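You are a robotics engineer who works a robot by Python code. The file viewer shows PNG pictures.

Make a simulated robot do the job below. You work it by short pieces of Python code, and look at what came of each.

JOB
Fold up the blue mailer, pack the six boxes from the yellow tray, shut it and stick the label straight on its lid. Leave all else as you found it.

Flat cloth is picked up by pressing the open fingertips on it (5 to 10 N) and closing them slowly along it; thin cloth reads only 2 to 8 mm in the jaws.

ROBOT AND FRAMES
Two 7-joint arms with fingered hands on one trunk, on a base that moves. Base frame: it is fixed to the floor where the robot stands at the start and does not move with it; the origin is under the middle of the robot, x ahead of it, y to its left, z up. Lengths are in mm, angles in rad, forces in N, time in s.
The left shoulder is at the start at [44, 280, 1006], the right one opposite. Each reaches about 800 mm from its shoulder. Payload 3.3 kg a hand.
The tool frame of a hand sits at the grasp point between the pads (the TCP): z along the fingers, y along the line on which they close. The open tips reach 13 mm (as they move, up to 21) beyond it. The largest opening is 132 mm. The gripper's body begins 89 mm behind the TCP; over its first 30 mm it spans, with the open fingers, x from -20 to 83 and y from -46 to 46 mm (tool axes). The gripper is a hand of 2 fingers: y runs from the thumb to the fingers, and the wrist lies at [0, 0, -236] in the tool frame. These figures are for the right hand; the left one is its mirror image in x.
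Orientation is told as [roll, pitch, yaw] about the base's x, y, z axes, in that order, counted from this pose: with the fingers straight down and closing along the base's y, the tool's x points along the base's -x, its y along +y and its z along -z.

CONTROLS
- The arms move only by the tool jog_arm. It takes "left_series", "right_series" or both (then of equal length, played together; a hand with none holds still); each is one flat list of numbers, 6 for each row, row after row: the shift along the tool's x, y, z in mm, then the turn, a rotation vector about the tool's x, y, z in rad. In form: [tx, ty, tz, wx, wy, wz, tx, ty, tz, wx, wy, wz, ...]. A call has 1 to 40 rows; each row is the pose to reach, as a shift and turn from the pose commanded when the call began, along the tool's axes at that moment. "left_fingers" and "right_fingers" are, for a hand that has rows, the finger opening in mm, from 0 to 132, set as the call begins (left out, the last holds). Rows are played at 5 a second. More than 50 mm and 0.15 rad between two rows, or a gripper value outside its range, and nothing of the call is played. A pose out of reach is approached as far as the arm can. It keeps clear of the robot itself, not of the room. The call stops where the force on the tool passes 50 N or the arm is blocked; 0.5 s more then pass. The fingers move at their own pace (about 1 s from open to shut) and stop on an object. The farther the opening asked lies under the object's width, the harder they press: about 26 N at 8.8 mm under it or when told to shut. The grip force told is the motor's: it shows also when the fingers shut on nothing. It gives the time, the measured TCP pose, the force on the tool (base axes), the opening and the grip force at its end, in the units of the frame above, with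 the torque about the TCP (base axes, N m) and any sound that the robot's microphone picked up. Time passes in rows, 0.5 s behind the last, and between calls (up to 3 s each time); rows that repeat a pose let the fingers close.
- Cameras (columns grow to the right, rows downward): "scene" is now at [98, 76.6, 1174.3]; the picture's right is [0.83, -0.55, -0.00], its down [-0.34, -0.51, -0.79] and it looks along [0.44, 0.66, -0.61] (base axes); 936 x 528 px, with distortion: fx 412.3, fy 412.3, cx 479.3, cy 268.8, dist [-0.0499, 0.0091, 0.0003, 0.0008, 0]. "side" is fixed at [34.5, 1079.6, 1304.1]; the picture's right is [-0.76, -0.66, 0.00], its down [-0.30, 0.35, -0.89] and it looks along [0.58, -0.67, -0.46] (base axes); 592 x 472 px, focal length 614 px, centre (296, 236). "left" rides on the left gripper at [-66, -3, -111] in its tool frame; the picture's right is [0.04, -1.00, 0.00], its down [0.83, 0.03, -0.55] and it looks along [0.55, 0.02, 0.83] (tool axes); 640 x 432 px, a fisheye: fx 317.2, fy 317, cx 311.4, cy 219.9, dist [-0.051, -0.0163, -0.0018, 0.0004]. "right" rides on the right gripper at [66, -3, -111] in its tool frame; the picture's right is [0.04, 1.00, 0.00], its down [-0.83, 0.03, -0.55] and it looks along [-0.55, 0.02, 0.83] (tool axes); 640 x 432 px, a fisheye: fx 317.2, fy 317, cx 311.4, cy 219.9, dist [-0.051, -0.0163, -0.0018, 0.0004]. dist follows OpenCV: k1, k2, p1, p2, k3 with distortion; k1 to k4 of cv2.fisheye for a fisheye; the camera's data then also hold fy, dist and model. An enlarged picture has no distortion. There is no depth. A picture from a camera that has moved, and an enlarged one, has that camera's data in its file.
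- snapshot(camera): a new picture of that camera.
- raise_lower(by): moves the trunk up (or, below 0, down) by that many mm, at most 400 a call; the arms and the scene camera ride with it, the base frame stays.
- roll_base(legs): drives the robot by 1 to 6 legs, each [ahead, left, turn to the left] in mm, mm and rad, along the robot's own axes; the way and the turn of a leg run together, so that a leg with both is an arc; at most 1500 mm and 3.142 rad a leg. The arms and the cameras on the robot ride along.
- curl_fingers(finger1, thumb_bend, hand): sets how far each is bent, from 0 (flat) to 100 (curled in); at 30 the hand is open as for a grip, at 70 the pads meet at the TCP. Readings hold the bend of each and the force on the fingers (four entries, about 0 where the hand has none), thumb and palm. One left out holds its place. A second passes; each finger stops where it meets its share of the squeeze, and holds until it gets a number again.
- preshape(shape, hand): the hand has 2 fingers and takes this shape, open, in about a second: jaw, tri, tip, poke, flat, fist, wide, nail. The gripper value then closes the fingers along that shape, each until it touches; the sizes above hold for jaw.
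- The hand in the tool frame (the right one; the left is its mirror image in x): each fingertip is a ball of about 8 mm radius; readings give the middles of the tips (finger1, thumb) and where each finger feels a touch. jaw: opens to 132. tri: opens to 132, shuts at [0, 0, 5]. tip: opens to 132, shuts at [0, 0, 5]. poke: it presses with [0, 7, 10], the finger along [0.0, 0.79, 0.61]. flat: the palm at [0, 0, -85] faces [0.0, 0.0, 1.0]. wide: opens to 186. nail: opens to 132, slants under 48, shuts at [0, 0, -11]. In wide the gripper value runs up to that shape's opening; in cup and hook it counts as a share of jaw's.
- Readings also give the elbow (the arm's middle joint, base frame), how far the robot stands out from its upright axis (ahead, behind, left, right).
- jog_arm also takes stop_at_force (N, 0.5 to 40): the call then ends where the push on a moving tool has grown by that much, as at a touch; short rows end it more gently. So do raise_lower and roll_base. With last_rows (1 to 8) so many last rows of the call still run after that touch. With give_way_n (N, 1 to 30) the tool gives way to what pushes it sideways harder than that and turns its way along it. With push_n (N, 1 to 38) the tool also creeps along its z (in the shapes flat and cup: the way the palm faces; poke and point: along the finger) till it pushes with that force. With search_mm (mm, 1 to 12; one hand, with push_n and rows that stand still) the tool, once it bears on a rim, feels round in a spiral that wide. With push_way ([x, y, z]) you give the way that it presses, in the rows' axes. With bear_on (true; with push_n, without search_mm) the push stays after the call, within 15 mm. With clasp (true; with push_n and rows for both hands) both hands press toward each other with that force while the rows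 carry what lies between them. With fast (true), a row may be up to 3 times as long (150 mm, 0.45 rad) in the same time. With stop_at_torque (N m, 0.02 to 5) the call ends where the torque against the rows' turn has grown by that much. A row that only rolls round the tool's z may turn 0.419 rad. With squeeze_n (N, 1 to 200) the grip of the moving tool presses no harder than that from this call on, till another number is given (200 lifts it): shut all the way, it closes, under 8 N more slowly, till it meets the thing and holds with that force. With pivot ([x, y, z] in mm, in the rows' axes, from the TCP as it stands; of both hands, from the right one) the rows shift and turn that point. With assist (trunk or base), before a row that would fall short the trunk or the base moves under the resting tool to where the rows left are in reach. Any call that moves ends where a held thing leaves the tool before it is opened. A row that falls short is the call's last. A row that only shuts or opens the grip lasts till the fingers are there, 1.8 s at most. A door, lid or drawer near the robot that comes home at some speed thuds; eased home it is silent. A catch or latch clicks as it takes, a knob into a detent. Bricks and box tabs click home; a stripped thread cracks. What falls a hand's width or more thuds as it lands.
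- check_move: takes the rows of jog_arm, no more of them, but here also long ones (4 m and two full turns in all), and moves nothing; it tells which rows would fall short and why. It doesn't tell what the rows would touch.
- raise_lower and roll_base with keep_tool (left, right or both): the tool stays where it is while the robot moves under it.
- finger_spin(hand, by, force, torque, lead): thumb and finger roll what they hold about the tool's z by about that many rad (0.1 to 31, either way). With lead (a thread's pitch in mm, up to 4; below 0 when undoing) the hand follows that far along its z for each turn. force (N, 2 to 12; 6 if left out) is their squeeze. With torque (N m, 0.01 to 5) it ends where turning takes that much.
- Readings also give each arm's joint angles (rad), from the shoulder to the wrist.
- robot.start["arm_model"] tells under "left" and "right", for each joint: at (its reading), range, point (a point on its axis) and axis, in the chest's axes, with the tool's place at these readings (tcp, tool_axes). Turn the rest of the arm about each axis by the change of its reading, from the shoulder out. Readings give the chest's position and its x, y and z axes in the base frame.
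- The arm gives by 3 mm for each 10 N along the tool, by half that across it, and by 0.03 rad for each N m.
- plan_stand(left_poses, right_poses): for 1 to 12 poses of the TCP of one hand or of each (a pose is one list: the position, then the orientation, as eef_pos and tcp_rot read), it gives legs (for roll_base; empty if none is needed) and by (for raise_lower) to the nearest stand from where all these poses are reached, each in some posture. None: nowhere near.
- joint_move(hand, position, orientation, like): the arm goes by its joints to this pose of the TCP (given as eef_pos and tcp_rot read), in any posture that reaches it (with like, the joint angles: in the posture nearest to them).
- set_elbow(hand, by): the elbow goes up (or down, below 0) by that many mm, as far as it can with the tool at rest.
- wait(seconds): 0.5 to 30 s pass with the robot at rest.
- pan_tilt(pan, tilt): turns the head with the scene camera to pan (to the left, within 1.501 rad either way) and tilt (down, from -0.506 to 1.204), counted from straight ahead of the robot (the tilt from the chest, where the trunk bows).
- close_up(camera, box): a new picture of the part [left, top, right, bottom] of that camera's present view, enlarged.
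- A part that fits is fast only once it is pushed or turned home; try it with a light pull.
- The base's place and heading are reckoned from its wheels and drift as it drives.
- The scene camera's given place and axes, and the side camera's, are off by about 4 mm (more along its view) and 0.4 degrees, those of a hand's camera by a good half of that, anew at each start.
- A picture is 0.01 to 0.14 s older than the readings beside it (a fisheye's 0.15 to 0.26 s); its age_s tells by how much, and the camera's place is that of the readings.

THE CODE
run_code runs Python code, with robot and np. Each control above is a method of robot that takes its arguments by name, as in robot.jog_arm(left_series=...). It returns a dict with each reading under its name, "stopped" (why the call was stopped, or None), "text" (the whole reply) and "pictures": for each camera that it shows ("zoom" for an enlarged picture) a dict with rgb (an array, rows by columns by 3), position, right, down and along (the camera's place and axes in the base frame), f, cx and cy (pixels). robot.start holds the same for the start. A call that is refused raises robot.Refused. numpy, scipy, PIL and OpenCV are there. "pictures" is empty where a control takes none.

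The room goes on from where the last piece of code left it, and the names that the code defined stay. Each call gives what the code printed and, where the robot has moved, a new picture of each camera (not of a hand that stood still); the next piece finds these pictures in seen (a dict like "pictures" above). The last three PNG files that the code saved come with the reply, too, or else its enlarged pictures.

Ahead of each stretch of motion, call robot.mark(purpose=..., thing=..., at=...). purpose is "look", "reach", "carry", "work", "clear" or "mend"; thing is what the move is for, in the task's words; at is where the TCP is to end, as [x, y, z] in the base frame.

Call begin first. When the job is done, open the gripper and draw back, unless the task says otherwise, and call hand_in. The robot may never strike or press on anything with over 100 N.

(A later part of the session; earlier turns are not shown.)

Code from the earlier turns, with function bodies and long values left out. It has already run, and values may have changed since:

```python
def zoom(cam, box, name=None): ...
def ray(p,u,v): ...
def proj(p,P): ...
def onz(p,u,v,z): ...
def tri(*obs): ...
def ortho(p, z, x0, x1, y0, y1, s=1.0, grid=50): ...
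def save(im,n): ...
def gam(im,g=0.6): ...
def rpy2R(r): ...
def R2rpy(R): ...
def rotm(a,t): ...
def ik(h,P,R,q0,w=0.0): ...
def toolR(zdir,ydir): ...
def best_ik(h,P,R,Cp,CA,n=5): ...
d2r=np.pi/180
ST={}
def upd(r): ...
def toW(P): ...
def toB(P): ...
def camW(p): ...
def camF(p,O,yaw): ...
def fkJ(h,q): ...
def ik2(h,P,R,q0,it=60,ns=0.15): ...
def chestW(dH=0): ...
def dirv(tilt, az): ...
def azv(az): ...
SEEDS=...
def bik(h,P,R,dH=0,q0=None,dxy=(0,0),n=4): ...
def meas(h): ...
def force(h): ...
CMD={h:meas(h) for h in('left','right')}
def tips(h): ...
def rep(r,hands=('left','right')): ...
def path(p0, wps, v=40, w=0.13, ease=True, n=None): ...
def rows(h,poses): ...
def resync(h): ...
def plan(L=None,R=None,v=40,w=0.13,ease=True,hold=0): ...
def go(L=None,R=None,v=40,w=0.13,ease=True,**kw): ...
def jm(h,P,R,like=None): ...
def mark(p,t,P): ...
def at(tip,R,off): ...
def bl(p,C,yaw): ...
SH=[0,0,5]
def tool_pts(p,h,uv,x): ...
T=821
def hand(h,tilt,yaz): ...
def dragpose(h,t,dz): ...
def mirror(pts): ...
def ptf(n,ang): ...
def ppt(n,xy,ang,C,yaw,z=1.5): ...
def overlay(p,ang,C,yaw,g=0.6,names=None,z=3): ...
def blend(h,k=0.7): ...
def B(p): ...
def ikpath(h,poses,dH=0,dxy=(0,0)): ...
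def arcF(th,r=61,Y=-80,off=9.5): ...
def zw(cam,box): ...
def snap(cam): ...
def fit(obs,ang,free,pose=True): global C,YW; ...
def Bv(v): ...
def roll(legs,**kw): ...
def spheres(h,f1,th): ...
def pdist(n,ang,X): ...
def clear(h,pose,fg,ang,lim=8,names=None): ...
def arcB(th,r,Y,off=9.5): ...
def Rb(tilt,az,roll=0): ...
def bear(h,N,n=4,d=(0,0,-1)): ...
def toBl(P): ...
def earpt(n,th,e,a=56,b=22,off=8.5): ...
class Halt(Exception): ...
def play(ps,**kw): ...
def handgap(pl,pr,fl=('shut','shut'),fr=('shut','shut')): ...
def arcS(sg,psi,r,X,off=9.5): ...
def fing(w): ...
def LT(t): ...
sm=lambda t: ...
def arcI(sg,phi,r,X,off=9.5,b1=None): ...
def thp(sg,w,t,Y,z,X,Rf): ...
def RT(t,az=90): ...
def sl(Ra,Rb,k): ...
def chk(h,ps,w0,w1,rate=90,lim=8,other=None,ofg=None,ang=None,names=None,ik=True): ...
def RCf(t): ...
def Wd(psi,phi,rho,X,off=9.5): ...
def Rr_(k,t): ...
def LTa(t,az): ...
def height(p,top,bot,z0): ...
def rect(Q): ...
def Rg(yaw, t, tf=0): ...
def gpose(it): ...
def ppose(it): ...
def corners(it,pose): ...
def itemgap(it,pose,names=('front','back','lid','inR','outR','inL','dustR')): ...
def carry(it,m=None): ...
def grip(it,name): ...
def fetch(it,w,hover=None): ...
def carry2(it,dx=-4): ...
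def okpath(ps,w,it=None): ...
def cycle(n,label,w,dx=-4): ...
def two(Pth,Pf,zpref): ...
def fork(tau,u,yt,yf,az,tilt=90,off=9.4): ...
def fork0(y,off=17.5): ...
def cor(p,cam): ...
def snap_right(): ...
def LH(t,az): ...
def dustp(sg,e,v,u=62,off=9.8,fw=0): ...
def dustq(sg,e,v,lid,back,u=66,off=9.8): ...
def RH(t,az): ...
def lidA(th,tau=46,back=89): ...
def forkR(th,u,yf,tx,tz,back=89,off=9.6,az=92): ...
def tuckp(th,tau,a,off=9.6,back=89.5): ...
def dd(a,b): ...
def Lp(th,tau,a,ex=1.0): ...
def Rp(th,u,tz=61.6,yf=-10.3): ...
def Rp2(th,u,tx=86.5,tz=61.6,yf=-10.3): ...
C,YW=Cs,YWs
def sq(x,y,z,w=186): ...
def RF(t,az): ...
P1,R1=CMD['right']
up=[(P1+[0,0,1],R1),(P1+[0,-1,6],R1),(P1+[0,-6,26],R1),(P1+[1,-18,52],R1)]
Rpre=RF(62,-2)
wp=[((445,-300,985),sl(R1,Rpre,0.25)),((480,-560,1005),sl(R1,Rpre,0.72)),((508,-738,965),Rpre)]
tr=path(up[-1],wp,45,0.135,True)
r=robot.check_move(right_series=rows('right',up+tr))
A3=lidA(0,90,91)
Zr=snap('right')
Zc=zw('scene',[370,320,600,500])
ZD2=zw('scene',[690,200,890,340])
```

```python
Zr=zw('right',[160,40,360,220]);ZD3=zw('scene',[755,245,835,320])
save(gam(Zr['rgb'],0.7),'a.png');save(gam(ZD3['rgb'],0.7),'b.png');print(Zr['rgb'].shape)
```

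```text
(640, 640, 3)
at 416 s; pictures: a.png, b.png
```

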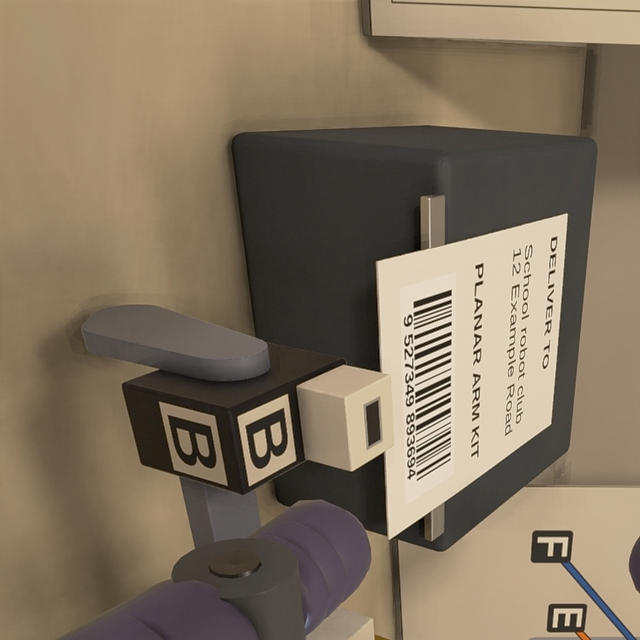

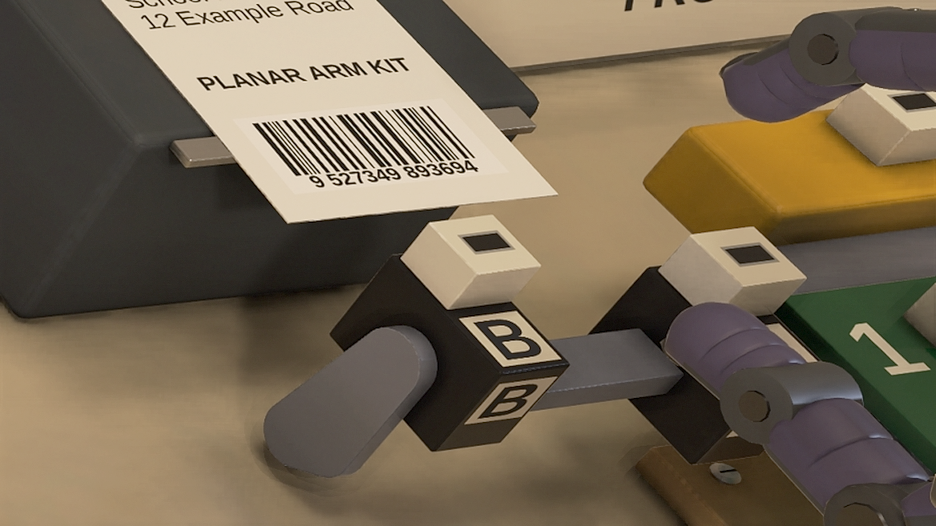

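```python
pts={'lab NL':((376,261),(ZD3,288,222)),'lab NR':((390,538),(ZD3,556,194)),'lab FL':((567,213),(ZD2,257,135)),'lab FR':((551,424),(ZD2,387,123)),
'bar L top front':((431,196),(ZD3,188,159)),'B top NL':((349,397),(ZD3,476,274)),'B top NR':((352,470),(ZD3,541,266)),'B top FL':((388,375),(ZD3,430,222)),'B top FR':((393,447),(ZD3,492,215)),
'servo top NL':((231,410),(ZD3,498,373)),'servo top NR':((243,492),(ZD3,569,365)),'servo top FL':((347,362),(ZD3,400,254)),'servo bot NL':((123,383),(ZD3,434,452)),'disp foot':((233,140),(ZD2,243,338))}
G={}
for k,(u,o) in pts.items():
    X,e=tri((Zr,*u),o);G[k]=X;print(k,X.round(1),e)
print('foot',tri((Zr,265,355),(ZD3,418,330)))
for z in (893,896,899): 
    Q=np.array([onz(Zr,*pts[k][0],z) for k in('lab FL','lab FR','lab NR','lab NL')]);print(z,Q[:,:2].round(1).tolist(),[np.linalg.norm(Q[i]-Q[i-1]).round(1) for i in range(4)])
print(height(Zr,(441,152),(233,140),T))
```

```text
lab NL [ 572.4 -711.7  899.2] [0.5, 0.5]
lab NR [ 568.3 -783.1  902.1] [1.3, 1.3]
lab FL [ 687.  -716.1  898.1] [1.1, 1.1]
lab FR [ 684.5 -790.7  898.9] [1.6, 1.6]
bar L top front [ 598.1 -701.   898.5] [0.4, 0.4]
B top NL [ 538.  -730.2  914.5] [0.1, 0.1]
B top NR [ 536.8 -746.3  915.3] [0.7, 0.7]
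B top FL [ 556.1 -731.5  912.9] [1.0, 1.0]
B top FR [ 555.9 -748.7  913.1] [0.9, 0.9]
servo top NL [ 517.3 -728.8  901.5] [0.3, 0.3]
servo top NR [ 515.  -744.8  903.8] [0.0, 0.0]
servo top FL [ 556.1 -730.4  901.3] [0.7, 0.7]
servo bot NL [ 516.6 -728.7  872. ] [1.0, 1.0]
disp foot [ 607.  -693.6  826.4] [0.4, 0.4]
foot (array([ 536.2, -724.4,  895.5]), [0.6, 0.6])
893 [[696.5, -717.1], [695.0, -794.4], [579.2, -790.3], [580.3, -713.5]] [np.float64(116.3), np.float64(77.3), np.float64(115.8), np.float64(76.8)]
896 [[689.5, -716.0], [688.0, -791.4], [575.1, -787.4], [576.1, -712.5]] [np.float64(113.4), np.float64(75.4), np.float64(113.0), np.float64(74.9)]
899 [[682.4, -714.8], [681.0, -788.4], [570.9, -784.4], [571.9, -711.4]] [np.float64(110.6), np.float64(73.5), np.float64(110.2), np.float64(73.0)]
(np.float64(891.7870028957332), array([ 613.3, -694.4,  821. ]))
at 416 s; pictures: none, as the robot has not moved
```

```python
def multi(h,P,R,dH=0,dxy=(0,0),seeds=None):
    best=None
    for q0 in (seeds or [])+[list(x) for x in SEEDS[:4]]+[ST[h+'_joint angles']]:
        b=bik(h,P,R,dH=dH,dxy=dxy,q0=q0)
        if best is None or b[0]>best[0]: best=b
    return best
def sh_(b): return 'e%.0f m%.2f %s elb%s'%(b[2],b[3],np.round(b[1],1),b[4][3].round())
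print('B')
for az in (-45,-60,-75,-90):
    for dH in (0,-80):
        a=multi('right',[585,-724,897],RF(78,az),dH=dH);b=multi('right',[480,-198,930],RF(72,az+183),dH=dH)
        print(az,dH,sh_(a),'|',sh_(b))
print('A')
for az in (-40,-55):
    for dxy in ((0,-400),(0,-480),(-40,-480),(-40,-560)):
        a=multi('left',[585,-724,897],RF(78,az),dxy=dxy);print(az,dxy,sh_(a))
    for dxy in ((0,0),(-40,-60),(-40,-140),(-80,-140),(-40,-220)):
        b=multi('left',[386,-140,926],RF(68,az+3),dxy=dxy);r_=multi('right',[475,-170,900],RH(40,70),dxy=dxy);print('   place',dxy,sh_(b),'R',sh_(r_))
```

```text
B
-45 0 e0 m0.75 [ 0.8  0.8 -1.7  1.1  0.7 -1.   1.7] elb[ 235. -595. 1120.] | e100 m0.00 [ 1.1 -0.1 -2.2  0.  -0.   2.   0.8] elb[ 330. -331. 1126.]
-45 -80 e0 m0.71 [ 0.9  1.  -1.7  1.4  0.8 -1.1  1.5] elb[ 222. -633. 1089.] | e78 m0.07 [ 1.2 -0.1 -2.2  0.2 -0.   1.9  0.9] elb[ 356. -347. 1088.]
-60 0 e0 m0.76 [ 0.8  0.7 -1.7  0.9  0.5 -1.2  1.8] elb[ 266. -558. 1110.] | e23 m0.41 [ 1.2  0.2 -2.2  0.6  0.   1.5  0.9] elb[ 357. -438. 1167.]
-60 -80 e0 m0.58 [ 1.   0.9 -1.7  1.3  0.6 -1.4  1.7] elb[ 259. -604. 1081.] | e0 m0.40 [ 1.4  0.2 -2.1  0.6 -0.1  1.6  0.9] elb[ 370. -441. 1128.]
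-75 0 e0 m0.44 [ 0.9  0.4 -1.6  0.5 -0.  -1.3  2.2] elb[ 310. -488. 1110.] | e0 m0.69 [ 1.2  0.3 -1.9  0.7 -0.5  1.3  0.5] elb[ 350. -467. 1166.]
-75 -80 e0 m0.51 [ 0.9  0.6 -1.5  0.9  0.8 -1.5  1.3] elb[ 293. -537. 1042.] | e0 m0.82 [ 1.3  0.5 -1.7  1.1 -0.6  1.1  0.6] elb[ 348. -516. 1131.]
-90 0 e64 m0.00 [ 1.   0.1 -1.4  0.   0.  -1.1  2.1] elb[ 335. -407. 1120.] | e0 m1.00 [ 1.   0.6 -1.6  1.2 -0.4  0.8  0.7] elb[ 306. -544. 1148.]
-90 -80 e1 m0.17 [ 1.1  0.3 -1.4  0.2  0.  -1.4  2. ] elb[ 346. -447. 1068.] | e0 m0.97 [ 1.2  0.8 -1.6  1.5 -0.4  0.7  0.9] elb[ 304. -576. 1113.]
A
-40 (0, -400) e134 m0.00 [ 0.9 -0.4 -2.6  0.2  0.3 -0.4  2.1] elb[ 270. -363. 1089.]
-40 (0, -480) e0 m0.27 [ 0.7 -0.1 -1.5  0.8  0.4 -0.1  0.8] elb[ 266. -380. 1057.]
-40 (-40, -480) e0 m0.12 [ 0.7 -0.3 -1.3  0.5  0.3  0.1  0.8] elb[ 232. -423. 1079.]
-40 (-40, -560) e0 m0.48 [ 0.8  0.1 -1.7  0.9  0.5 -0.1  1.1] elb[ 258. -400. 1076.]
   place (0, 0) e0 m0.50 [ 0.2  0.3 -1.6  2.   0.9 -0.6  0.1] elb[ 154.  235. 1005.] R e0 m0.78 [ 1.2  0.6 -1.6  1.7 -0.7 -0.2  1.2] elb[ 327. -533. 1176.]
   place (-40, -60) e0 m0.45 [ 0.5  0.6 -1.7  2.1  0.8 -0.6  0.4] elb[ 163.  240. 1048.] R e0 m0.74 [ 1.2  0.3 -1.6  1.4 -0.7 -0.1  1.2] elb[ 315. -526. 1178.]
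   place (-40, -140) e0 m0.36 [ 0.5  0.9 -1.6  2.2  0.7 -0.5  0.5] elb[ 139.  228. 1092.] R e0 m0.48 [ 1.2  0.1 -1.6  1.2 -0.7 -0.2  1.3] elb[ 323. -531. 1175.]
   place (-80, -140) e0 m0.46 [ 0.6  0.8 -1.6  2.1  0.6 -0.5  0.7] elb[ 127.  224. 1103.] R e0 m0.38 [ 1.3 -0.  -1.6  0.9 -0.7  0.   1.2] elb[ 285. -503. 1186.]
   place (-40, -220) e0 m0.37 [ 0.4  1.1 -1.6  2.1  0.6 -0.3  0.7] elb[ 112.  196. 1146.] R e0 m0.17 [ 1.2 -0.2 -1.6  0.8 -0.7 -0.1  1.2] elb[ 308. -521. 1180.]
-55 (0, -400) e47 m0.00 [ 0.8 -0.4 -1.1  0.2 -0.   0.4  0.5] elb[ 284. -372. 1110.]
-55 (0, -480) e0 m0.34 [ 0.8 -0.1 -1.4  0.8  0.2  0.2  0.8] elb[ 288. -361. 1071.]
-55 (-40, -480) e5 m0.13 [ 0.8 -0.3 -1.2  0.3 -0.   0.4  0.7] elb[ 257. -418. 1102.]
-55 (-40, -560) e0 m0.49 [ 0.8  0.1 -1.4  0.7  0.1  0.3  0.9] elb[ 262. -398. 1080.]
   place (0, 0) e0 m0.47 [ 0.6  0.5 -1.7  2.   0.5 -0.6  0.5] elb[ 225.  292. 1055.] R e0 m0.78 [ 1.2  0.6 -1.6  1.7 -0.7 -0.2  1.2] elb[ 327. -533. 1176.]
   place (-40, -60) e0 m0.48 [ 0.7  0.7 -1.7  2.   0.3 -0.4  0.7] elb[ 188.  280. 1094.] R e0 m0.74 [ 1.2  0.3 -1.6  1.4 -0.7 -0.1  1.2] elb[ 315. -526. 1178.]
   place (-40, -140) e0 m0.44 [ 0.6  1.  -1.6  2.1  0.3 -0.2  0.8] elb[ 154.  253. 1133.] R e0 m0.48 [ 1.2  0.1 -1.6  1.2 -0.7 -0.2  1.3] elb[ 323. -531. 1175.]
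   place (-80, -140) e0 m0.56 [ 0.2  0.8 -0.8  2.  -0.3 -0.2  0.7] elb[  66.  219. 1070.] R e0 m0.38 [ 1.3 -0.  -1.6  0.9 -0.7  0.   1.2] elb[ 285. -503. 1186.]
   place (-40, -220) e0 m0.49 [ 0.6  1.2 -1.6  2.   0.3  0.   0.8] elb[ 122.  206. 1174.] R e0 m0.17 [ 1.2 -0.2 -1.6  0.8 -0.7 -0.1  1.2] elb[ 308. -521. 1180.]
at 416 s; pictures: none, as the robot has not moved
```

```python
print('tray',[onz(snap('scene'),*u,T+22).round() for u in [(648,298),(767,418),(670,483),(560,338)]])
LY=-2.0;AL=-72
NL=np.array([575.5,-712.5,896.5])
ex=azv(LY);ey=azv(LY+90)
Pp=NL+ex*11.5-ey*14
def Rplace(phi,al=AL): 
    Rl=rotm([0,0,1],(YW+180)*d2r)@rotm([0,1,0],phi*d2r)   # label axes: x near->far, y left, z normal
    return Rl,Rl@RF(90,al)
A3=lidA(0,90,91);A3['front']=90
for al in (-66,-72):
  pk=at(Pp,RF(82,LY+al),SH);a=multi('right',*pk);print('pick',al,sh_(a))
  for phi in (15,20,24):
    Rl,Rt=Rplace(phi,al);far=B([-56.5,-16,76])
    tip=far+Rl@np.array([-(114-11.5),38-14,0]);p=at(tip,Rt,SH)
    b=multi('right',*p,seeds=[[1.2,0.3,-1.9,0.7,-0.5,1.3,0.5]])
    print(al,phi,toBl(tip).round(),clear('right',p,(fing(0),fing(0)),A3,lim=12,names=['lid','outR','back']),clear('right',p,(fing(14),fing(14)),A3,lim=3,names=['lid']),sh_(b))
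```

```text
tray [array([ 602., -504.,  843.]), array([ 351., -584.,  843.]), array([ 290., -396.,  843.]), array([ 541., -315.,  843.])]
pick -66 e0 m0.64 [ 0.9  0.5 -1.7  0.7  0.  -1.3  2.3] elb[ 298. -518. 1112.]
-66 15 [ 43. -40. 103.] {'th_0/lid': (-11, 'i'), 'th_1/lid': (-10, 'o'), 'th_2/lid': (3, 'o'), 'th_0/outR': (-4, 'i'), 'body/outR': (7, 'o'), 'th_0/back': (-12, 'o'), 'th_1/back': (-6, 'i'), 'body/back': (11, 'o')} {'th_0/lid': (-8, 'i'), 'th_1/lid': (-10, 'i'), 'th_2/lid': (-3, 'o')} e23 m0.11 [ 1.   0.1 -1.9  0.1  0.   1.8  0.7] elb[ 330. -396. 1112.]
-66 20 [ 40. -40. 111.] {'th_0/lid': (-5, 'o'), 'th_1/lid': (-3, 'o'), 'th_0/outR': (4, 'i'), 'th_0/back': (-3, 'i'), 'th_1/back': (-2, 'i')} {'th_0/lid': (-8, 'o'), 'th_1/lid': (-7, 'o')} e10 m0.34 [ 1.1  0.2 -1.9  0.4  0.   1.7  0.6] elb[ 337. -427. 1126.]
-66 24 [ 37. -40. 118.] {'th_0/lid': (4, 'o'), 'th_1/lid': (6, 'o'), 'th_0/back': (5, 'i'), 'th_1/back': (7, 'i')} {'th_0/lid': (1, 'o'), 'th_1/lid': (2, 'o')} e0 m0.30 [ 1.1  0.2 -1.9  0.3  0.   1.7  0.5] elb[ 339. -422. 1128.]
pick -72 e0 m0.18 [ 0.9  0.3 -1.6  0.2  0.  -1.2  2.2] elb[ 313. -451. 1097.]
-72 15 [ 43. -40. 103.] {'th_0/lid': (-12, 'i'), 'th_1/lid': (-11, 'i'), 'th_2/lid': (2, 'o'), 'th_0/outR': (-10, 'o'), 'body/outR': (6, 'o'), 'th_0/back': (-11, 'i'), 'th_1/back': (-1, 'i'), 'body/back': (9, 'o')} {'th_0/lid': (-9, 'i'), 'th_1/lid': (-10, 'i'), 'th_2/lid': (-4, 'o')} e8 m0.31 [ 1.   0.2 -1.8  0.3  0.   1.6  0.6] elb[ 328. -429. 1112.]
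-72 20 [ 40. -40. 111.] {'th_0/lid': (-6, 'o'), 'th_1/lid': (-5, 'o'), 'th_2/lid': (12, 'o'), 'th_0/outR': (-1, 'o'), 'body/outR': (12, 'o'), 'th_0/back': (-2, 'i'), 'th_1/back': (0, 'i')} {'th_0/lid': (-10, 'o'), 'th_1/lid': (-8, 'o')} e0 m0.38 [ 1.   0.2 -1.9  0.4  0.   1.6  0.6] elb[ 331. -438. 1119.]
-72 24 [ 37. -40. 118.] {'th_0/lid': (2, 'o'), 'th_1/lid': (4, 'o'), 'th_0/outR': (8, 'o'), 'th_0/back': (5, 'i'), 'th_1/back': (7, 'i')} {'th_0/lid': (-1, 'o'), 'th_1/lid': (0, 'o')} e0 m0.55 [ 1.1  0.3 -1.9  0.6  0.   1.5  0.5] elb[ 333. -468. 1133.]
at 416 s; pictures: none, as the robot has not moved
```

```python
AL=-66
Rpk=RF(82,LY+AL)
pk=at(Pp,Rpk,SH);pre=(pk[0]-Rpk[:,2]*50+[0,0,4],Rpk)
for p,dH in ((pk,-70),(pre,-70),((pre[0]+[0,0,70],Rpk),0)): print(p[0].round(),sh_(multi('right',*p,dH=dH)))
Rl,Rt=Rplace(26,AL);far=B([-56.5,-16,76]);tip=far+Rl@np.array([-(114-11.5),38-14,0]);p=at(tip,Rt,SH)
print(sh_(multi('right',*p,dH=-70)),'|',sh_(multi('right',p[0]+[25,0,0],p[1],dH=-70)))
tr=path(CMD['right'],[((535,-705,978),sl(CMD['right'][1],Rpk,0.5)),(pre[0]+[0,0,70],Rpk)],40,0.135,True)
ikpath('right',tr)
r=robot.check_move(right_series=rows('right',tr));print(r['text'])
```

```text
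[ 585. -722.  897.] e0 m0.51 [ 1.   0.7 -1.7  1.   0.6 -1.5  1.6] elb[ 282. -563. 1065.]
[ 566. -676.  908.] e0 m0.27 [ 1.1  0.8 -1.6  1.3 -0.3 -1.7  2.4] elb[ 288. -576. 1090.]
[ 566. -676.  978.] e0 m0.27 [ 1.1  0.8 -1.6  1.3 -0.3 -1.7  2.4] elb[ 288. -576. 1160.]
e0 m0.64 [ 1.3  0.5 -1.9  1.  -0.2  1.4  0.5] elb[ 350. -500. 1126.] | e0 m0.50 [ 1.3  0.3 -1.9  0.7 -0.1  1.5  0.6] elb[ 357. -469. 1116.]
   [ 510. -736.  967.] [0.86, 1.57, -1.71, 1.56, 0.38, -0.06, 1.6] e 0.0 m 0.86 elb [ 107. -688. 1256.] wr [ 300. -719. 1074.]
   [ 514. -730.  970.] [0.75, 1.56, -1.6, 1.65, 0.41, -0.26, 1.59] e 0.0 m 0.86 elb [ 110. -688. 1253.] wr [ 305. -691. 1072.]
   [ 520. -723.  973.] [0.68, 1.51, -1.52, 1.74, 0.47, -0.49, 1.55] e 0.0 m 0.78 elb [ 118. -686. 1243.] wr [ 314. -655. 1067.]
   [ 526. -715.  976.] [0.62, 1.44, -1.45, 1.78, 0.54, -0.71, 1.48] e 0.0 m 0.73 elb [ 130. -682. 1225.] wr [ 327. -621. 1062.]
   [ 532. -708.  978.] [0.57, 1.33, -1.39, 1.79, 0.68, -0.9, 1.35] e 0.0 m 0.73 elb [ 145. -673. 1198.] wr [ 343. -589. 1055.]
   [ 538. -702.  978.] [0.56, 1.18, -1.35, 1.73, 0.91, -1.05, 1.13] e 0.0 m 0.56 elb [ 166. -655. 1164.] wr [ 363. -558. 1046.]
   [ 545. -695.  978.] [0.58, 0.99, -1.34, 1.61, 1.21, -1.13, 0.84] e 0.0 m 0.25 elb [ 192. -625. 1127.] wr [ 387. -530. 1037.]
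   [ 551. -689.  978.] [0.32, 0.58, -0.66, 1.48, 1.3, -0.82, 0.29] e 0.0 m 0.17 elb [ 187. -542. 1044.] wr [ 413. -504. 1029.]
   [ 558. -683.  978.] [0.33, 0.12, -0.08, 1.37, 1.11, -0.35, -0.07] e 0.0 m 0.36 elb [ 208. -427. 1013.] wr [ 442. -481. 1020.]
   [ 564. -678.  978.] [0.45, -0.04, 0.11, 1.22, 1.08, -0.12, -0.13] e 0.0 m 0.36 elb [ 239. -386. 1028.] wr [ 467. -466. 1014.]
   [ 566. -676.  978.] [0.51, -0.09, 0.18, 1.14, 1.08, -0.01, -0.13] e 0.0 m 0.31 elb [ 254. -374. 1038.] wr [ 478. -459. 1011.]
every row is in reach
right fingertips at the last pose, as now bent (base frame): [[711.0, -185.0, 1008.0], [706.0, -177.0, 949.0]]
at 416 s; pictures: scene, side
```

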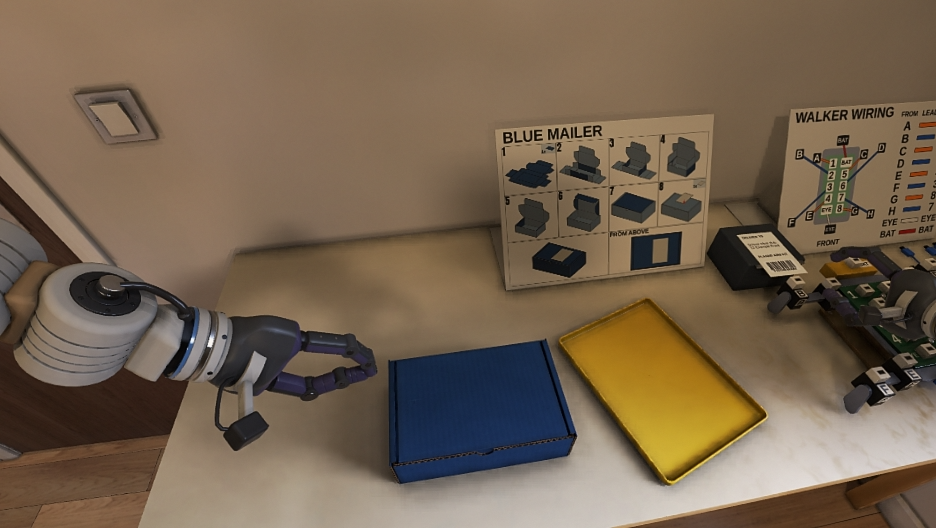

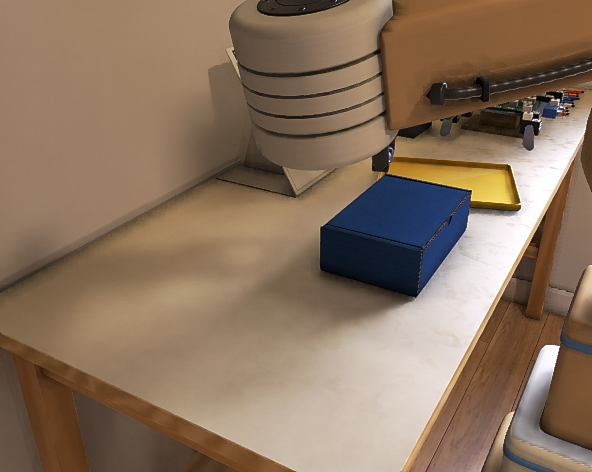

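```python
mark('reach','label',pre[0])
play({'right':tr},rf=30)
Zr1=zw('right',[170,40,450,300]);Zr1f=snap('right')
save(gam(Zr1['rgb'],0.7),'a.png')
```

```text
t 419.0 stopped: None
  l P [ 408.9  -20.1 1030.1] dcmd [-0.4  1.5  1.3] 0.002 F [-1.1  0.1 -0.4] M [-0.04, 0.01, 0.02] w 0.1 g 25.7 ff [0.1, 0.1, 0.0, 0.1, 0.0, 0.0] tips [[412.0, -32.1, 1031.3], [409.3, -22.5, 1031.9]] q [1.27, 0.83, -1.24, 2.26, -1.04, -0.14, 1.57]
  r P [ 566.3 -676.4  978.1] dcmd [ 0.2  0.  -0.1] 0.007 F [-0.5  0.7 -0.1] M [0.01, 0.02, 0.01] w 30.2 g 0.0 ff [0.0, 0.0, 0.1, 0.0, 0.1, 0.1] tips [[569.2, -683.8, 1000.3], [567.4, -677.2, 954.2]] q [1.05, 0.65, -1.99, 1.13, 1.14, -1.73, 1.29]
  > right joints allow a turn about the tool's z of: [2.094, -6.283]
at 419 s; pictures: scene, right, side, a.png
```

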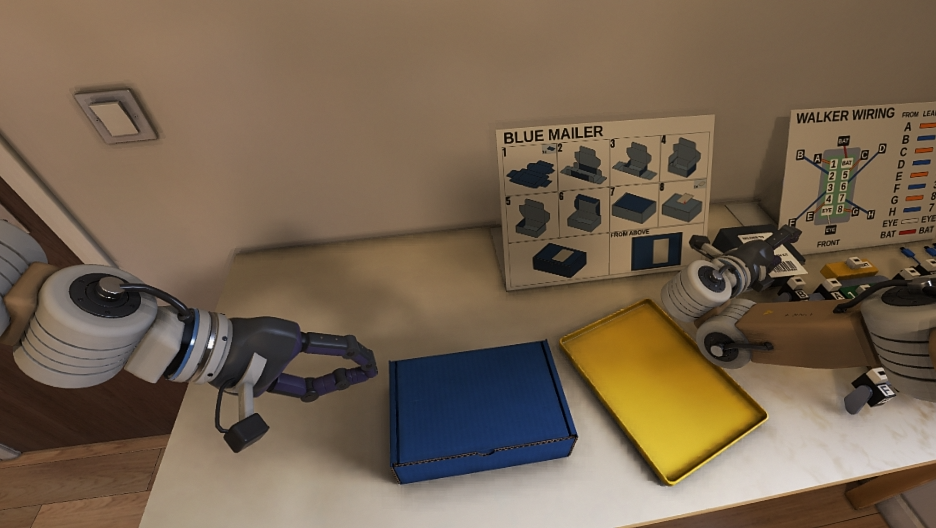

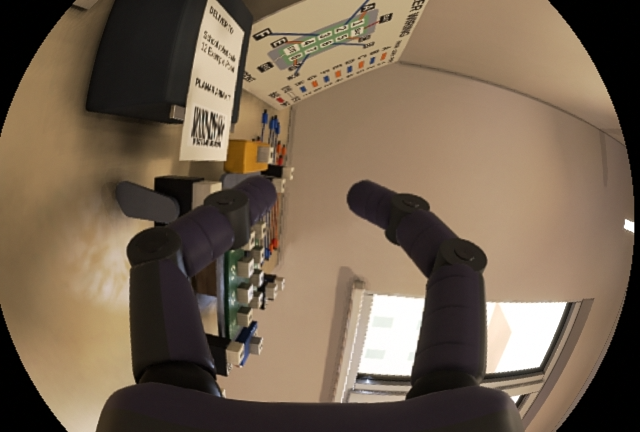

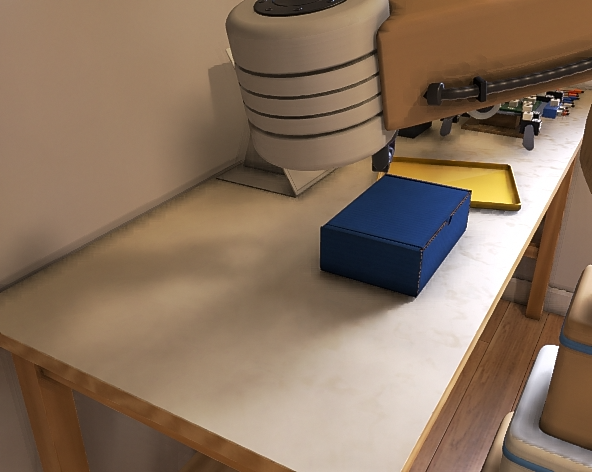

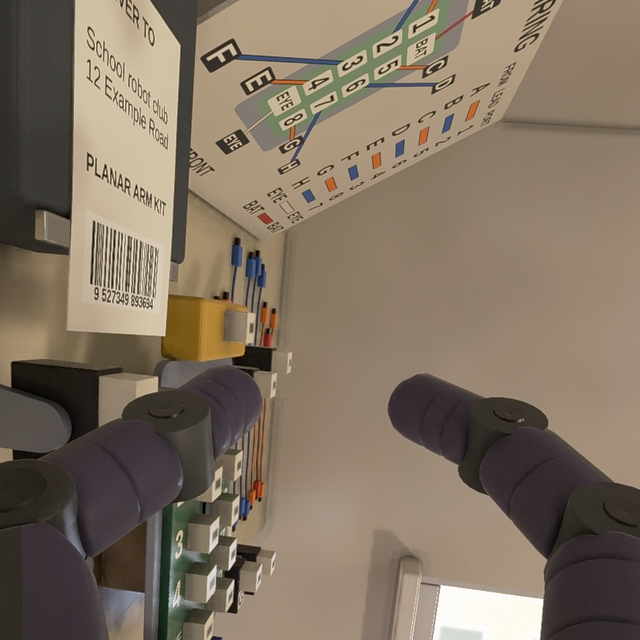

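```python
for k,u,v in [('NL',(376,261),(67,331)),('NR',(390,538),(165,336)),('FR',(551,424),(181,22)),('bar',(431,196),(41,243)),('B FL',(388,375),(130,377)),('B FR',(393,447),(157,376))]:
    print(k,tri((Zr,*u),(Zr1,*v)))
def clr(p,w):
    nm,S=spheres('right',fing(w),fing(w));X=p[0]+S[:,:3]@p[1].T;out={}
    for k,(lo,hi) in OBS.items():
        d=np.linalg.norm(np.maximum(0,np.maximum(np.array(lo)-X,X-np.array(hi))),axis=1)-S[:,3];out[k]=(round(d.min()),nm[d.argmin()])
    return out
OBS={'disp':([607,-815,821],[720,-695,896]),'bar':([598,-808,890],[610,-701,897]),'conn':([535,-749,895],[559,-729,915]),'servo':([514,-748,868],[559,-728,903]),'foot':([522,-730,821],[548,-721,897]),'table':([257,-1200,800],[900,300,821]),'tray':([300,-590,821],[610,-310,845]),'board':([680,-640,821],[760,-200,1100])}
print(clr(pre,30));print(clr(pk,30));print(clr(pk,0))
```

```text
NL (array([ 578.4, -713. ,  894.3]), [0.1, 0.1])
NR (array([ 576.7, -788.5,  894.5]), [0.2, 0.2])
FR (array([ 700.8, -797.1,  891.7]), [1.1, 1.1])
bar (array([ 602.2, -701.2,  894.6]), [0.9, 0.9])
B FL (array([ 564.3, -734.4,  905.1]), [0.8, 0.8])
B FR (array([ 563.3, -752.3,  906.7]), [0.3, 0.3])
{'disp': (36, 'th_2'), 'bar': (31, 'th_2'), 'conn': (41, 'f1_2'), 'servo': (43, 'th_2'), 'foot': (39, 'th_2'), 'table': (36, 'th_0'), 'tray': (25, 'th_0'), 'board': (74, 'cam')}
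{'disp': (14, 'th_2'), 'bar': (12, 'th_2'), 'conn': (20, 'f1_2'), 'servo': (18, 'th_2'), 'foot': (24, 'th_1'), 'table': (25, 'th_0'), 'tray': (24, 'body'), 'board': (55, 'cam')}
{'disp': (13, 'th_2'), 'bar': (4, 'th_2'), 'conn': (18, 'f1_2'), 'servo': (18, 'th_2'), 'foot': (24, 'th_1'), 'table': (33, 'th_0'), 'tray': (24, 'body'), 'board': (55, 'cam')}
at 419 s; pictures: none, as the robot has not moved
```

```python
NL=np.array([578.4,-713,894.3]);LY=-1.6;ex=azv(LY);ey=azv(LY+90)
Pp=NL+ex*10.5-ey*14
pk=at(Pp,Rpk,SH)
mark('reach','label',pk[0])
r=upd(robot.raise_lower(by=-70));[resync(h) for h in CMD];rep(r)
print(chestW()[0],chestW()[1].round(2))
ap=path(CMD['right'],[(pk[0]-Rpk[:,2]*26+[0,0,1],Rpk),pk],16,0.1,True)
print([p[0].round() for p in ap]);print(robot.check_move(right_series=rows('right',ap))['text'])
Zr2=zw('right',[200,40,440,280]);save(gam(Zr2['rgb'],0.7),'a.png')
```

```text
t 420.4 stopped: None
  l P [409.  -20.1 958.2] dcmd [0. 0. 0.] 0.000 F [-0.6 -0.2 -0.6] M [0.02, -0.02, 0.0] w 0.1 g 26.1 ff [0.0, 0.0, 0.0, 0.0, 0.0, 0.0] tips [[412.0, -32.1, 959.4], [409.4, -22.5, 960.0]] q [1.09, 0.77, -0.96, 2.26, -1.24, -0.17, 1.56]
  r P [ 566.6 -677.2  907.7] dcmd [0. 0. 0.] 0.000 F [ 0.6  0.5 -0.1] M [-0.02, 0.01, 0.03] w 30.2 g 0.1 ff [0.0, 0.1, 0.1, 0.0, 0.1, 0.0] tips [[569.6, -684.7, 929.9], [567.8, -678.1, 883.8]] q [1.01, 0.6, -1.97, 1.02, 1.4, -1.7, 1.04]
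[  74.7 -111.9 1208. ] [[ 1.  0.  0.]
 [-0.  1. -0.]
 [-0.  0.  1.]]
[array([ 569., -681.,  906.]), array([ 573., -690.,  902.]), array([ 577., -699.,  900.]), array([ 581., -709.,  897.]), array([ 585., -718.,  896.]), array([ 587., -723.,  895.])]
every row is in reach
right fingertips at the last pose, as now bent (base frame): [[738.0, -225.0, 919.0], [735.0, -220.0, 873.0]]
at 420 s; pictures: scene, right, left, side, a.png
```

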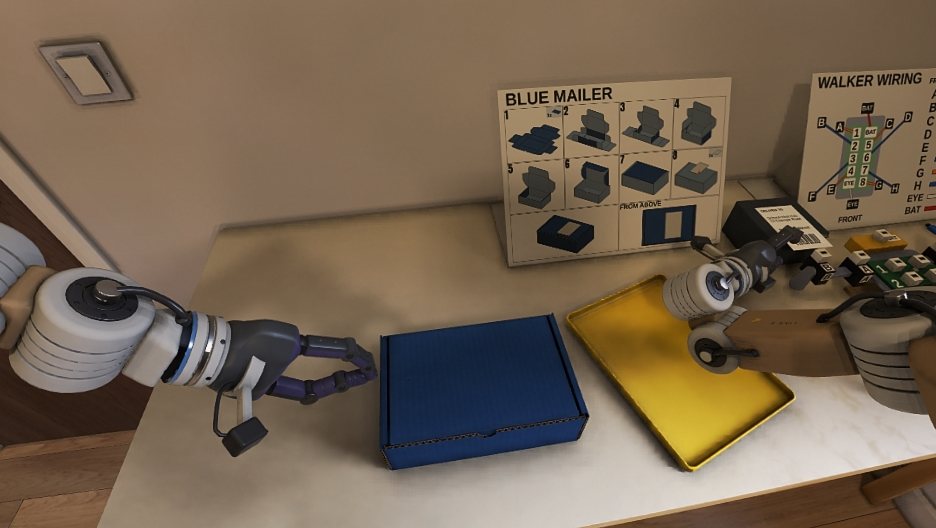

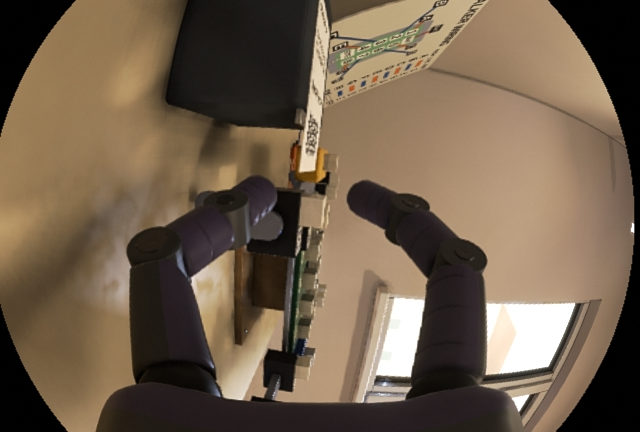

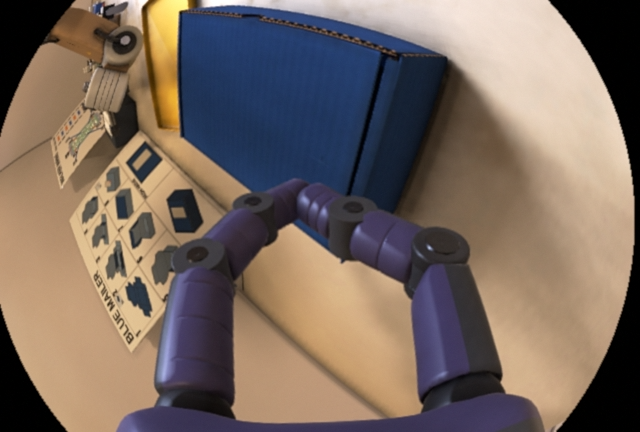

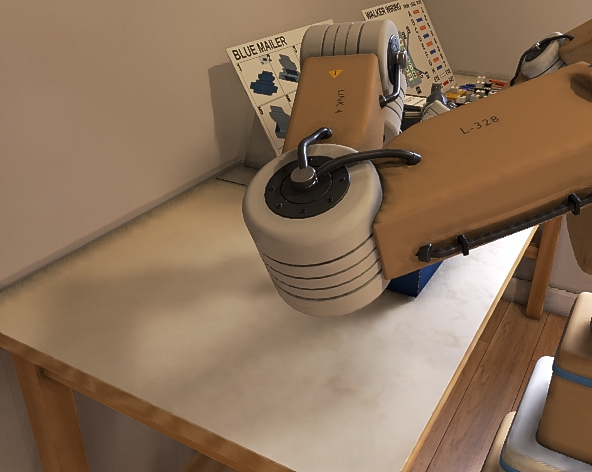

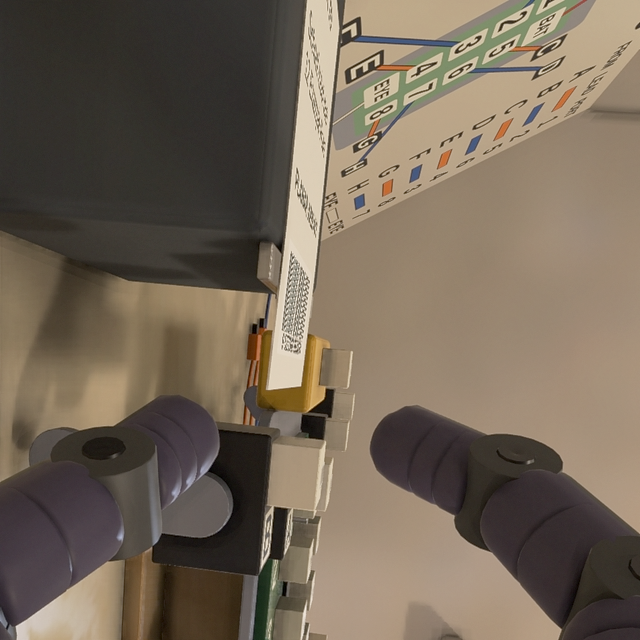

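```python
print(toW(ST['left_elbow']) if 'left_elbow' in ST else [k for k in ST if 'elbow' in k])
print(tri((Zr,376,261),(Zr1,67,331),(Zr2,266,392)),tri((Zr,390,538),(Zr1,165,336),(Zr2,301,386)))
r=play({'right':ap},stop_at_force=5)
Zr3=zw('right',[220,80,420,280]);save(gam(Zr3['rgb'],0.7),'a.png')
```

```text
[ 297.3  353.4 1113.6]
(array([ 577.5, -712.4,  895.6]), [0.6, 1.3, 1.4]) (array([ 575.9, -787.4,  896. ]), [0.6, 1.4, 1.5])
t 423.6 stopped: None
  l P [408.8 -21.2 957.7] dcmd [-0.2 -1.1 -0.5] 0.004 F [-0.7 -0.3 -0.5] M [0.05, -0.02, 0.0] w 0.1 g 26.1 ff [0.0, 0.0, 0.0, 0.0, 0.0, 0.0] tips [[411.9, -33.2, 958.9], [409.2, -23.6, 959.5]] q [1.09, 0.77, -0.96, 2.26, -1.24, -0.17, 1.56]
  r P [ 586.7 -722.   897.5] dcmd [0.1 0.7 2.5] 0.007 F [ 0.1 -0.2  0. ] M [-0.01, -0.03, 0.0] w 30.2 g 0.0 ff [0.0, 0.0, 0.0, 0.0, 0.0, 0.0] tips [[589.6, -729.2, 919.8], [588.0, -723.1, 873.6]] q [0.85, 0.63, -1.54, 0.91, 1.03, -1.37, 1.22]
  > right joints allow a turn about the tool's z of: [4.712, -6.283]
at 424 s; pictures: scene, right, side, a.png
```

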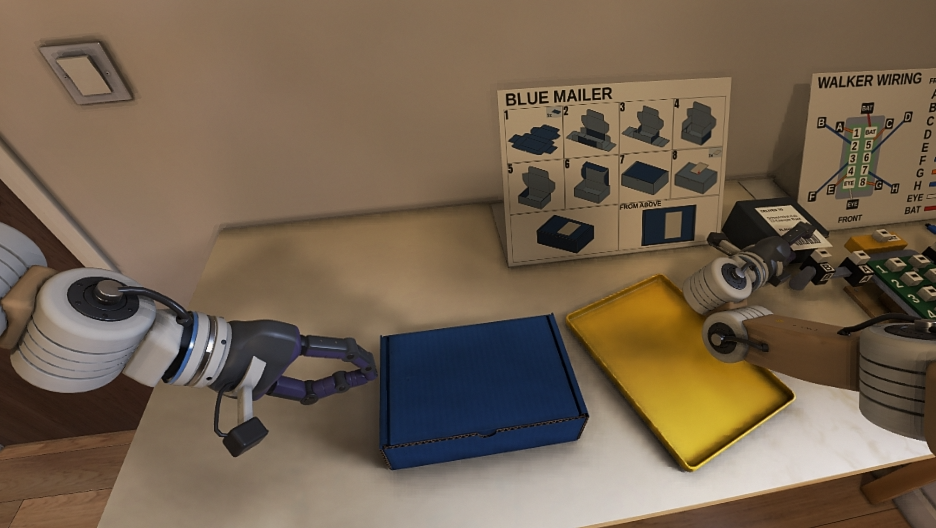

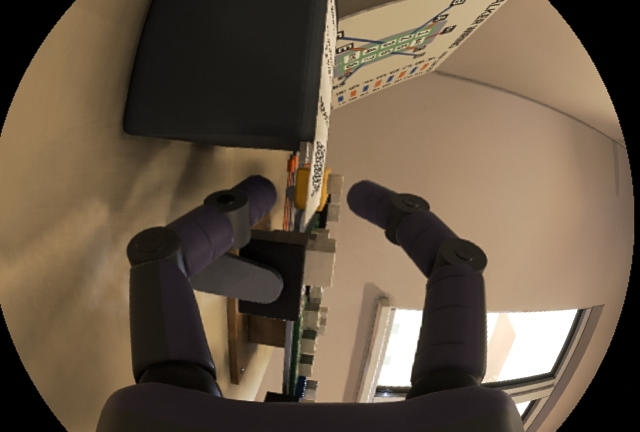

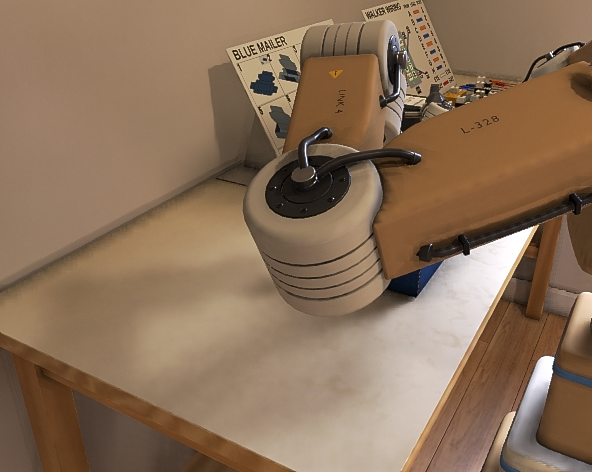

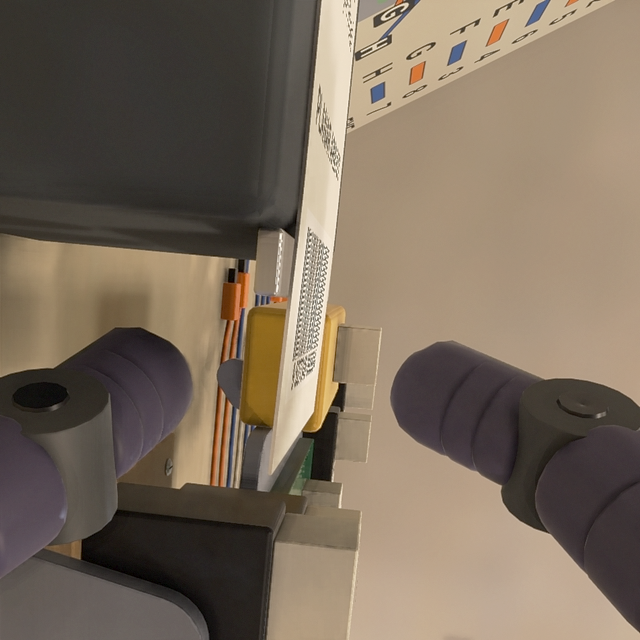

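```python
print(tri((Zr,376,261),(Zr1,67,331),(Zr2,266,392),(Zr3,271,476)))
play({'right':[CMD['right']]},rf=0,hold=3,squeeze_n=16)
Zr4=zw('right',[200,0,440,280]);save(gam(Zr4['rgb'],0.7),'a.png')
ZD4=zw('scene',[720,180,860,290]);save(gam(ZD4['rgb'],0.7),'b.png')
```

```text
(array([ 577.6, -712.6,  895.4]), [0.5, 1.2, 1.6, 0.4])
t 425.4 stopped: None
  l P [408.9 -21.5 957.7] dcmd [ 0.1 -0.3  0. ] 0.000 F [-0.5  0.2  0.4] M [0.02, 0.04, -0.01] w 0.1 g 25.9 ff [0.1, 0.0, 0.0, 0.2, 0.0, 0.1] tips [[412.0, -33.5, 958.9], [409.4, -24.0, 959.5]] q [1.09, 0.77, -0.96, 2.26, -1.24, -0.17, 1.56]
  r P [ 586.4 -722.2  896.6] dcmd [-0.3 -0.  -0.1] 0.004 F [ 1.3 -1.3  0.3] M [-0.0, -0.01, 0.0] w 0.0 g 16.4 ff [13.6, 0.1, 0.0, 0.0, 9.5, 0.1] tips [[588.2, -727.3, 902.1], [587.2, -725.8, 891.3]] q [0.85, 0.63, -1.54, 0.9, 1.02, -1.37, 1.22]
  > right_touch: [[0.1, 0.9, 4.7], [-0.4, 0.6, 3.4]]
  > right joints allow a turn about the tool's z of: [4.712, -6.283]
at 425 s; pictures: scene, right, side, a.png, b.png
```

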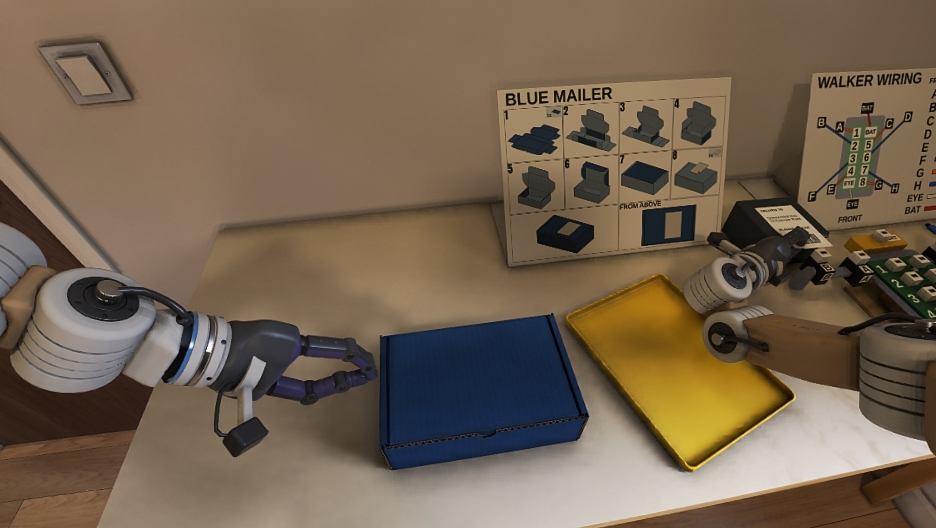

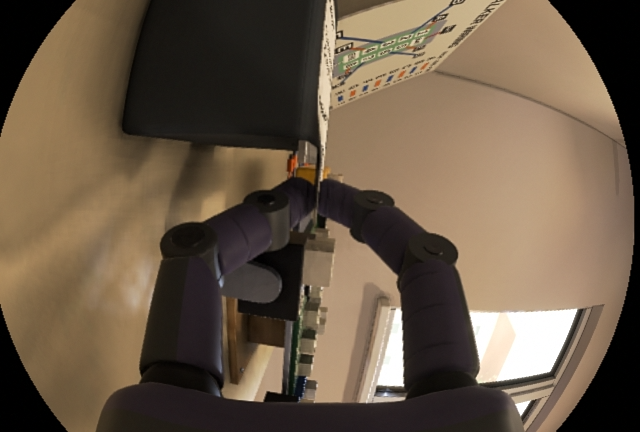

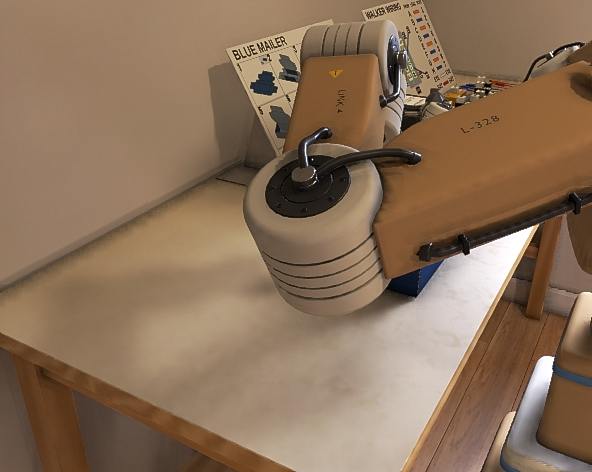

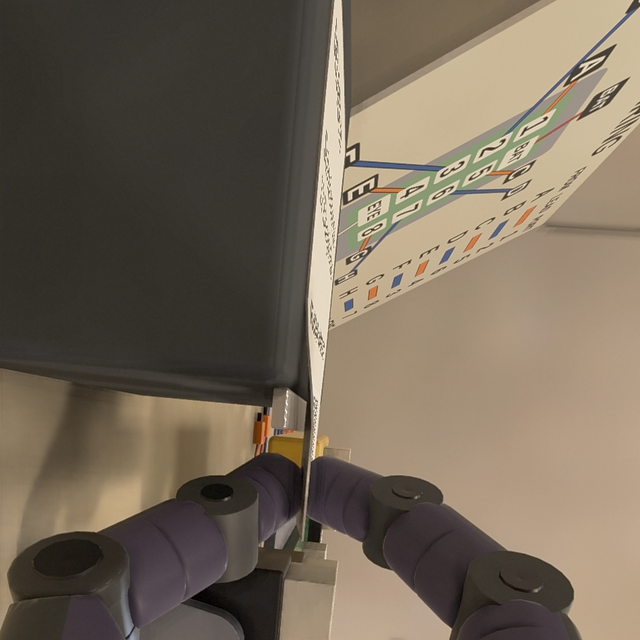

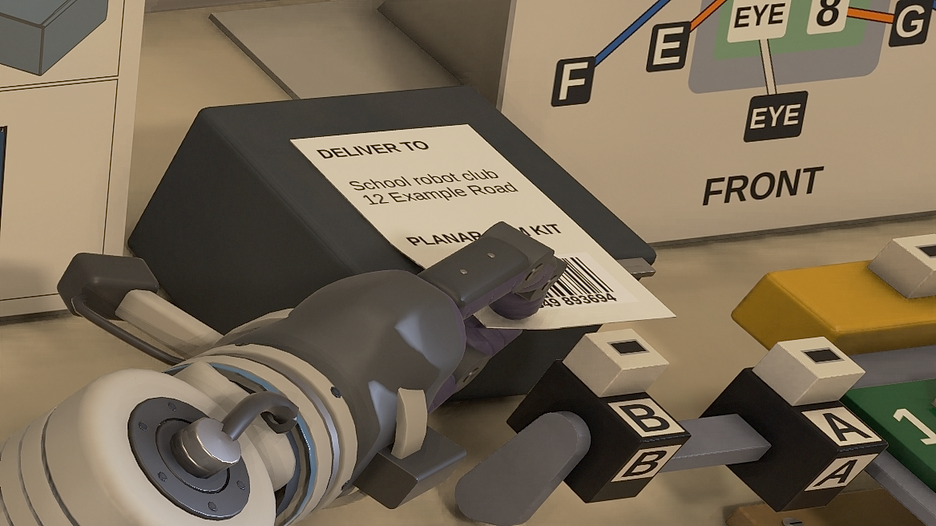

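```python
T0=CMD['right'][0]+Rpk@np.array(SH)
def peel(dx,dz,ph,dy=0): 
    R=rotm(ey,ph*d2r)@Rpk;return at(T0+ex*dx+ey*dy+[0,0,dz],R,SH)
pp=[peel(0,4,1),peel(0.5,10,4),peel(2,18,8),peel(4,27,12),peel(7,36,15),peel(10,45,18)]
mark('carry','label',pp[-1][0])
r=play({'right':pp},stop_at_force=7)
Zr4=zw('right',[160,0,440,280]);save(gam(Zr4['rgb'],0.7),'a.png')
ZD4=zw('scene',[720,170,880,290]);save(gam(ZD4['rgb'],0.7),'b.png')
```

```text
t 427.9 stopped: None
  l P [408.9 -21.3 957.6] dcmd [-0.1  0.2 -0.1] 0.000 F [-0.9 -0.7 -0.6] M [0.01, 0.04, -0.01] w 0.1 g 25.7 ff [0.1, 0.1, 0.0, 0.0, 0.0, 0.0] tips [[411.9, -33.3, 958.8], [409.3, -23.7, 959.4]] q [1.09, 0.77, -0.96, 2.26, -1.24, -0.17, 1.56]
  r P [ 595.6 -721.4  942.8] dcmd [-1.4  1.1  0.5] 0.003 F [-0.2 -0.3 -0.5] M [-0.02, 0.0, -0.05] w 0.0 g 16.6 ff [13.7, 0.0, 0.1, 0.1, 13.2, 0.0] tips [[599.0, -726.5, 947.4], [594.7, -724.9, 937.4]] q [0.98, 0.74, -1.46, 1.13, 0.87, -1.55, 0.88]
  > right_touch: [[-0.5, 1.1, 3.9], [-0.5, 0.7, 4.1]]
  > right joints allow a turn about the tool's z of: [5.061, -6.283]
at 428 s; pictures: scene, right, side, a.png, b.png
```

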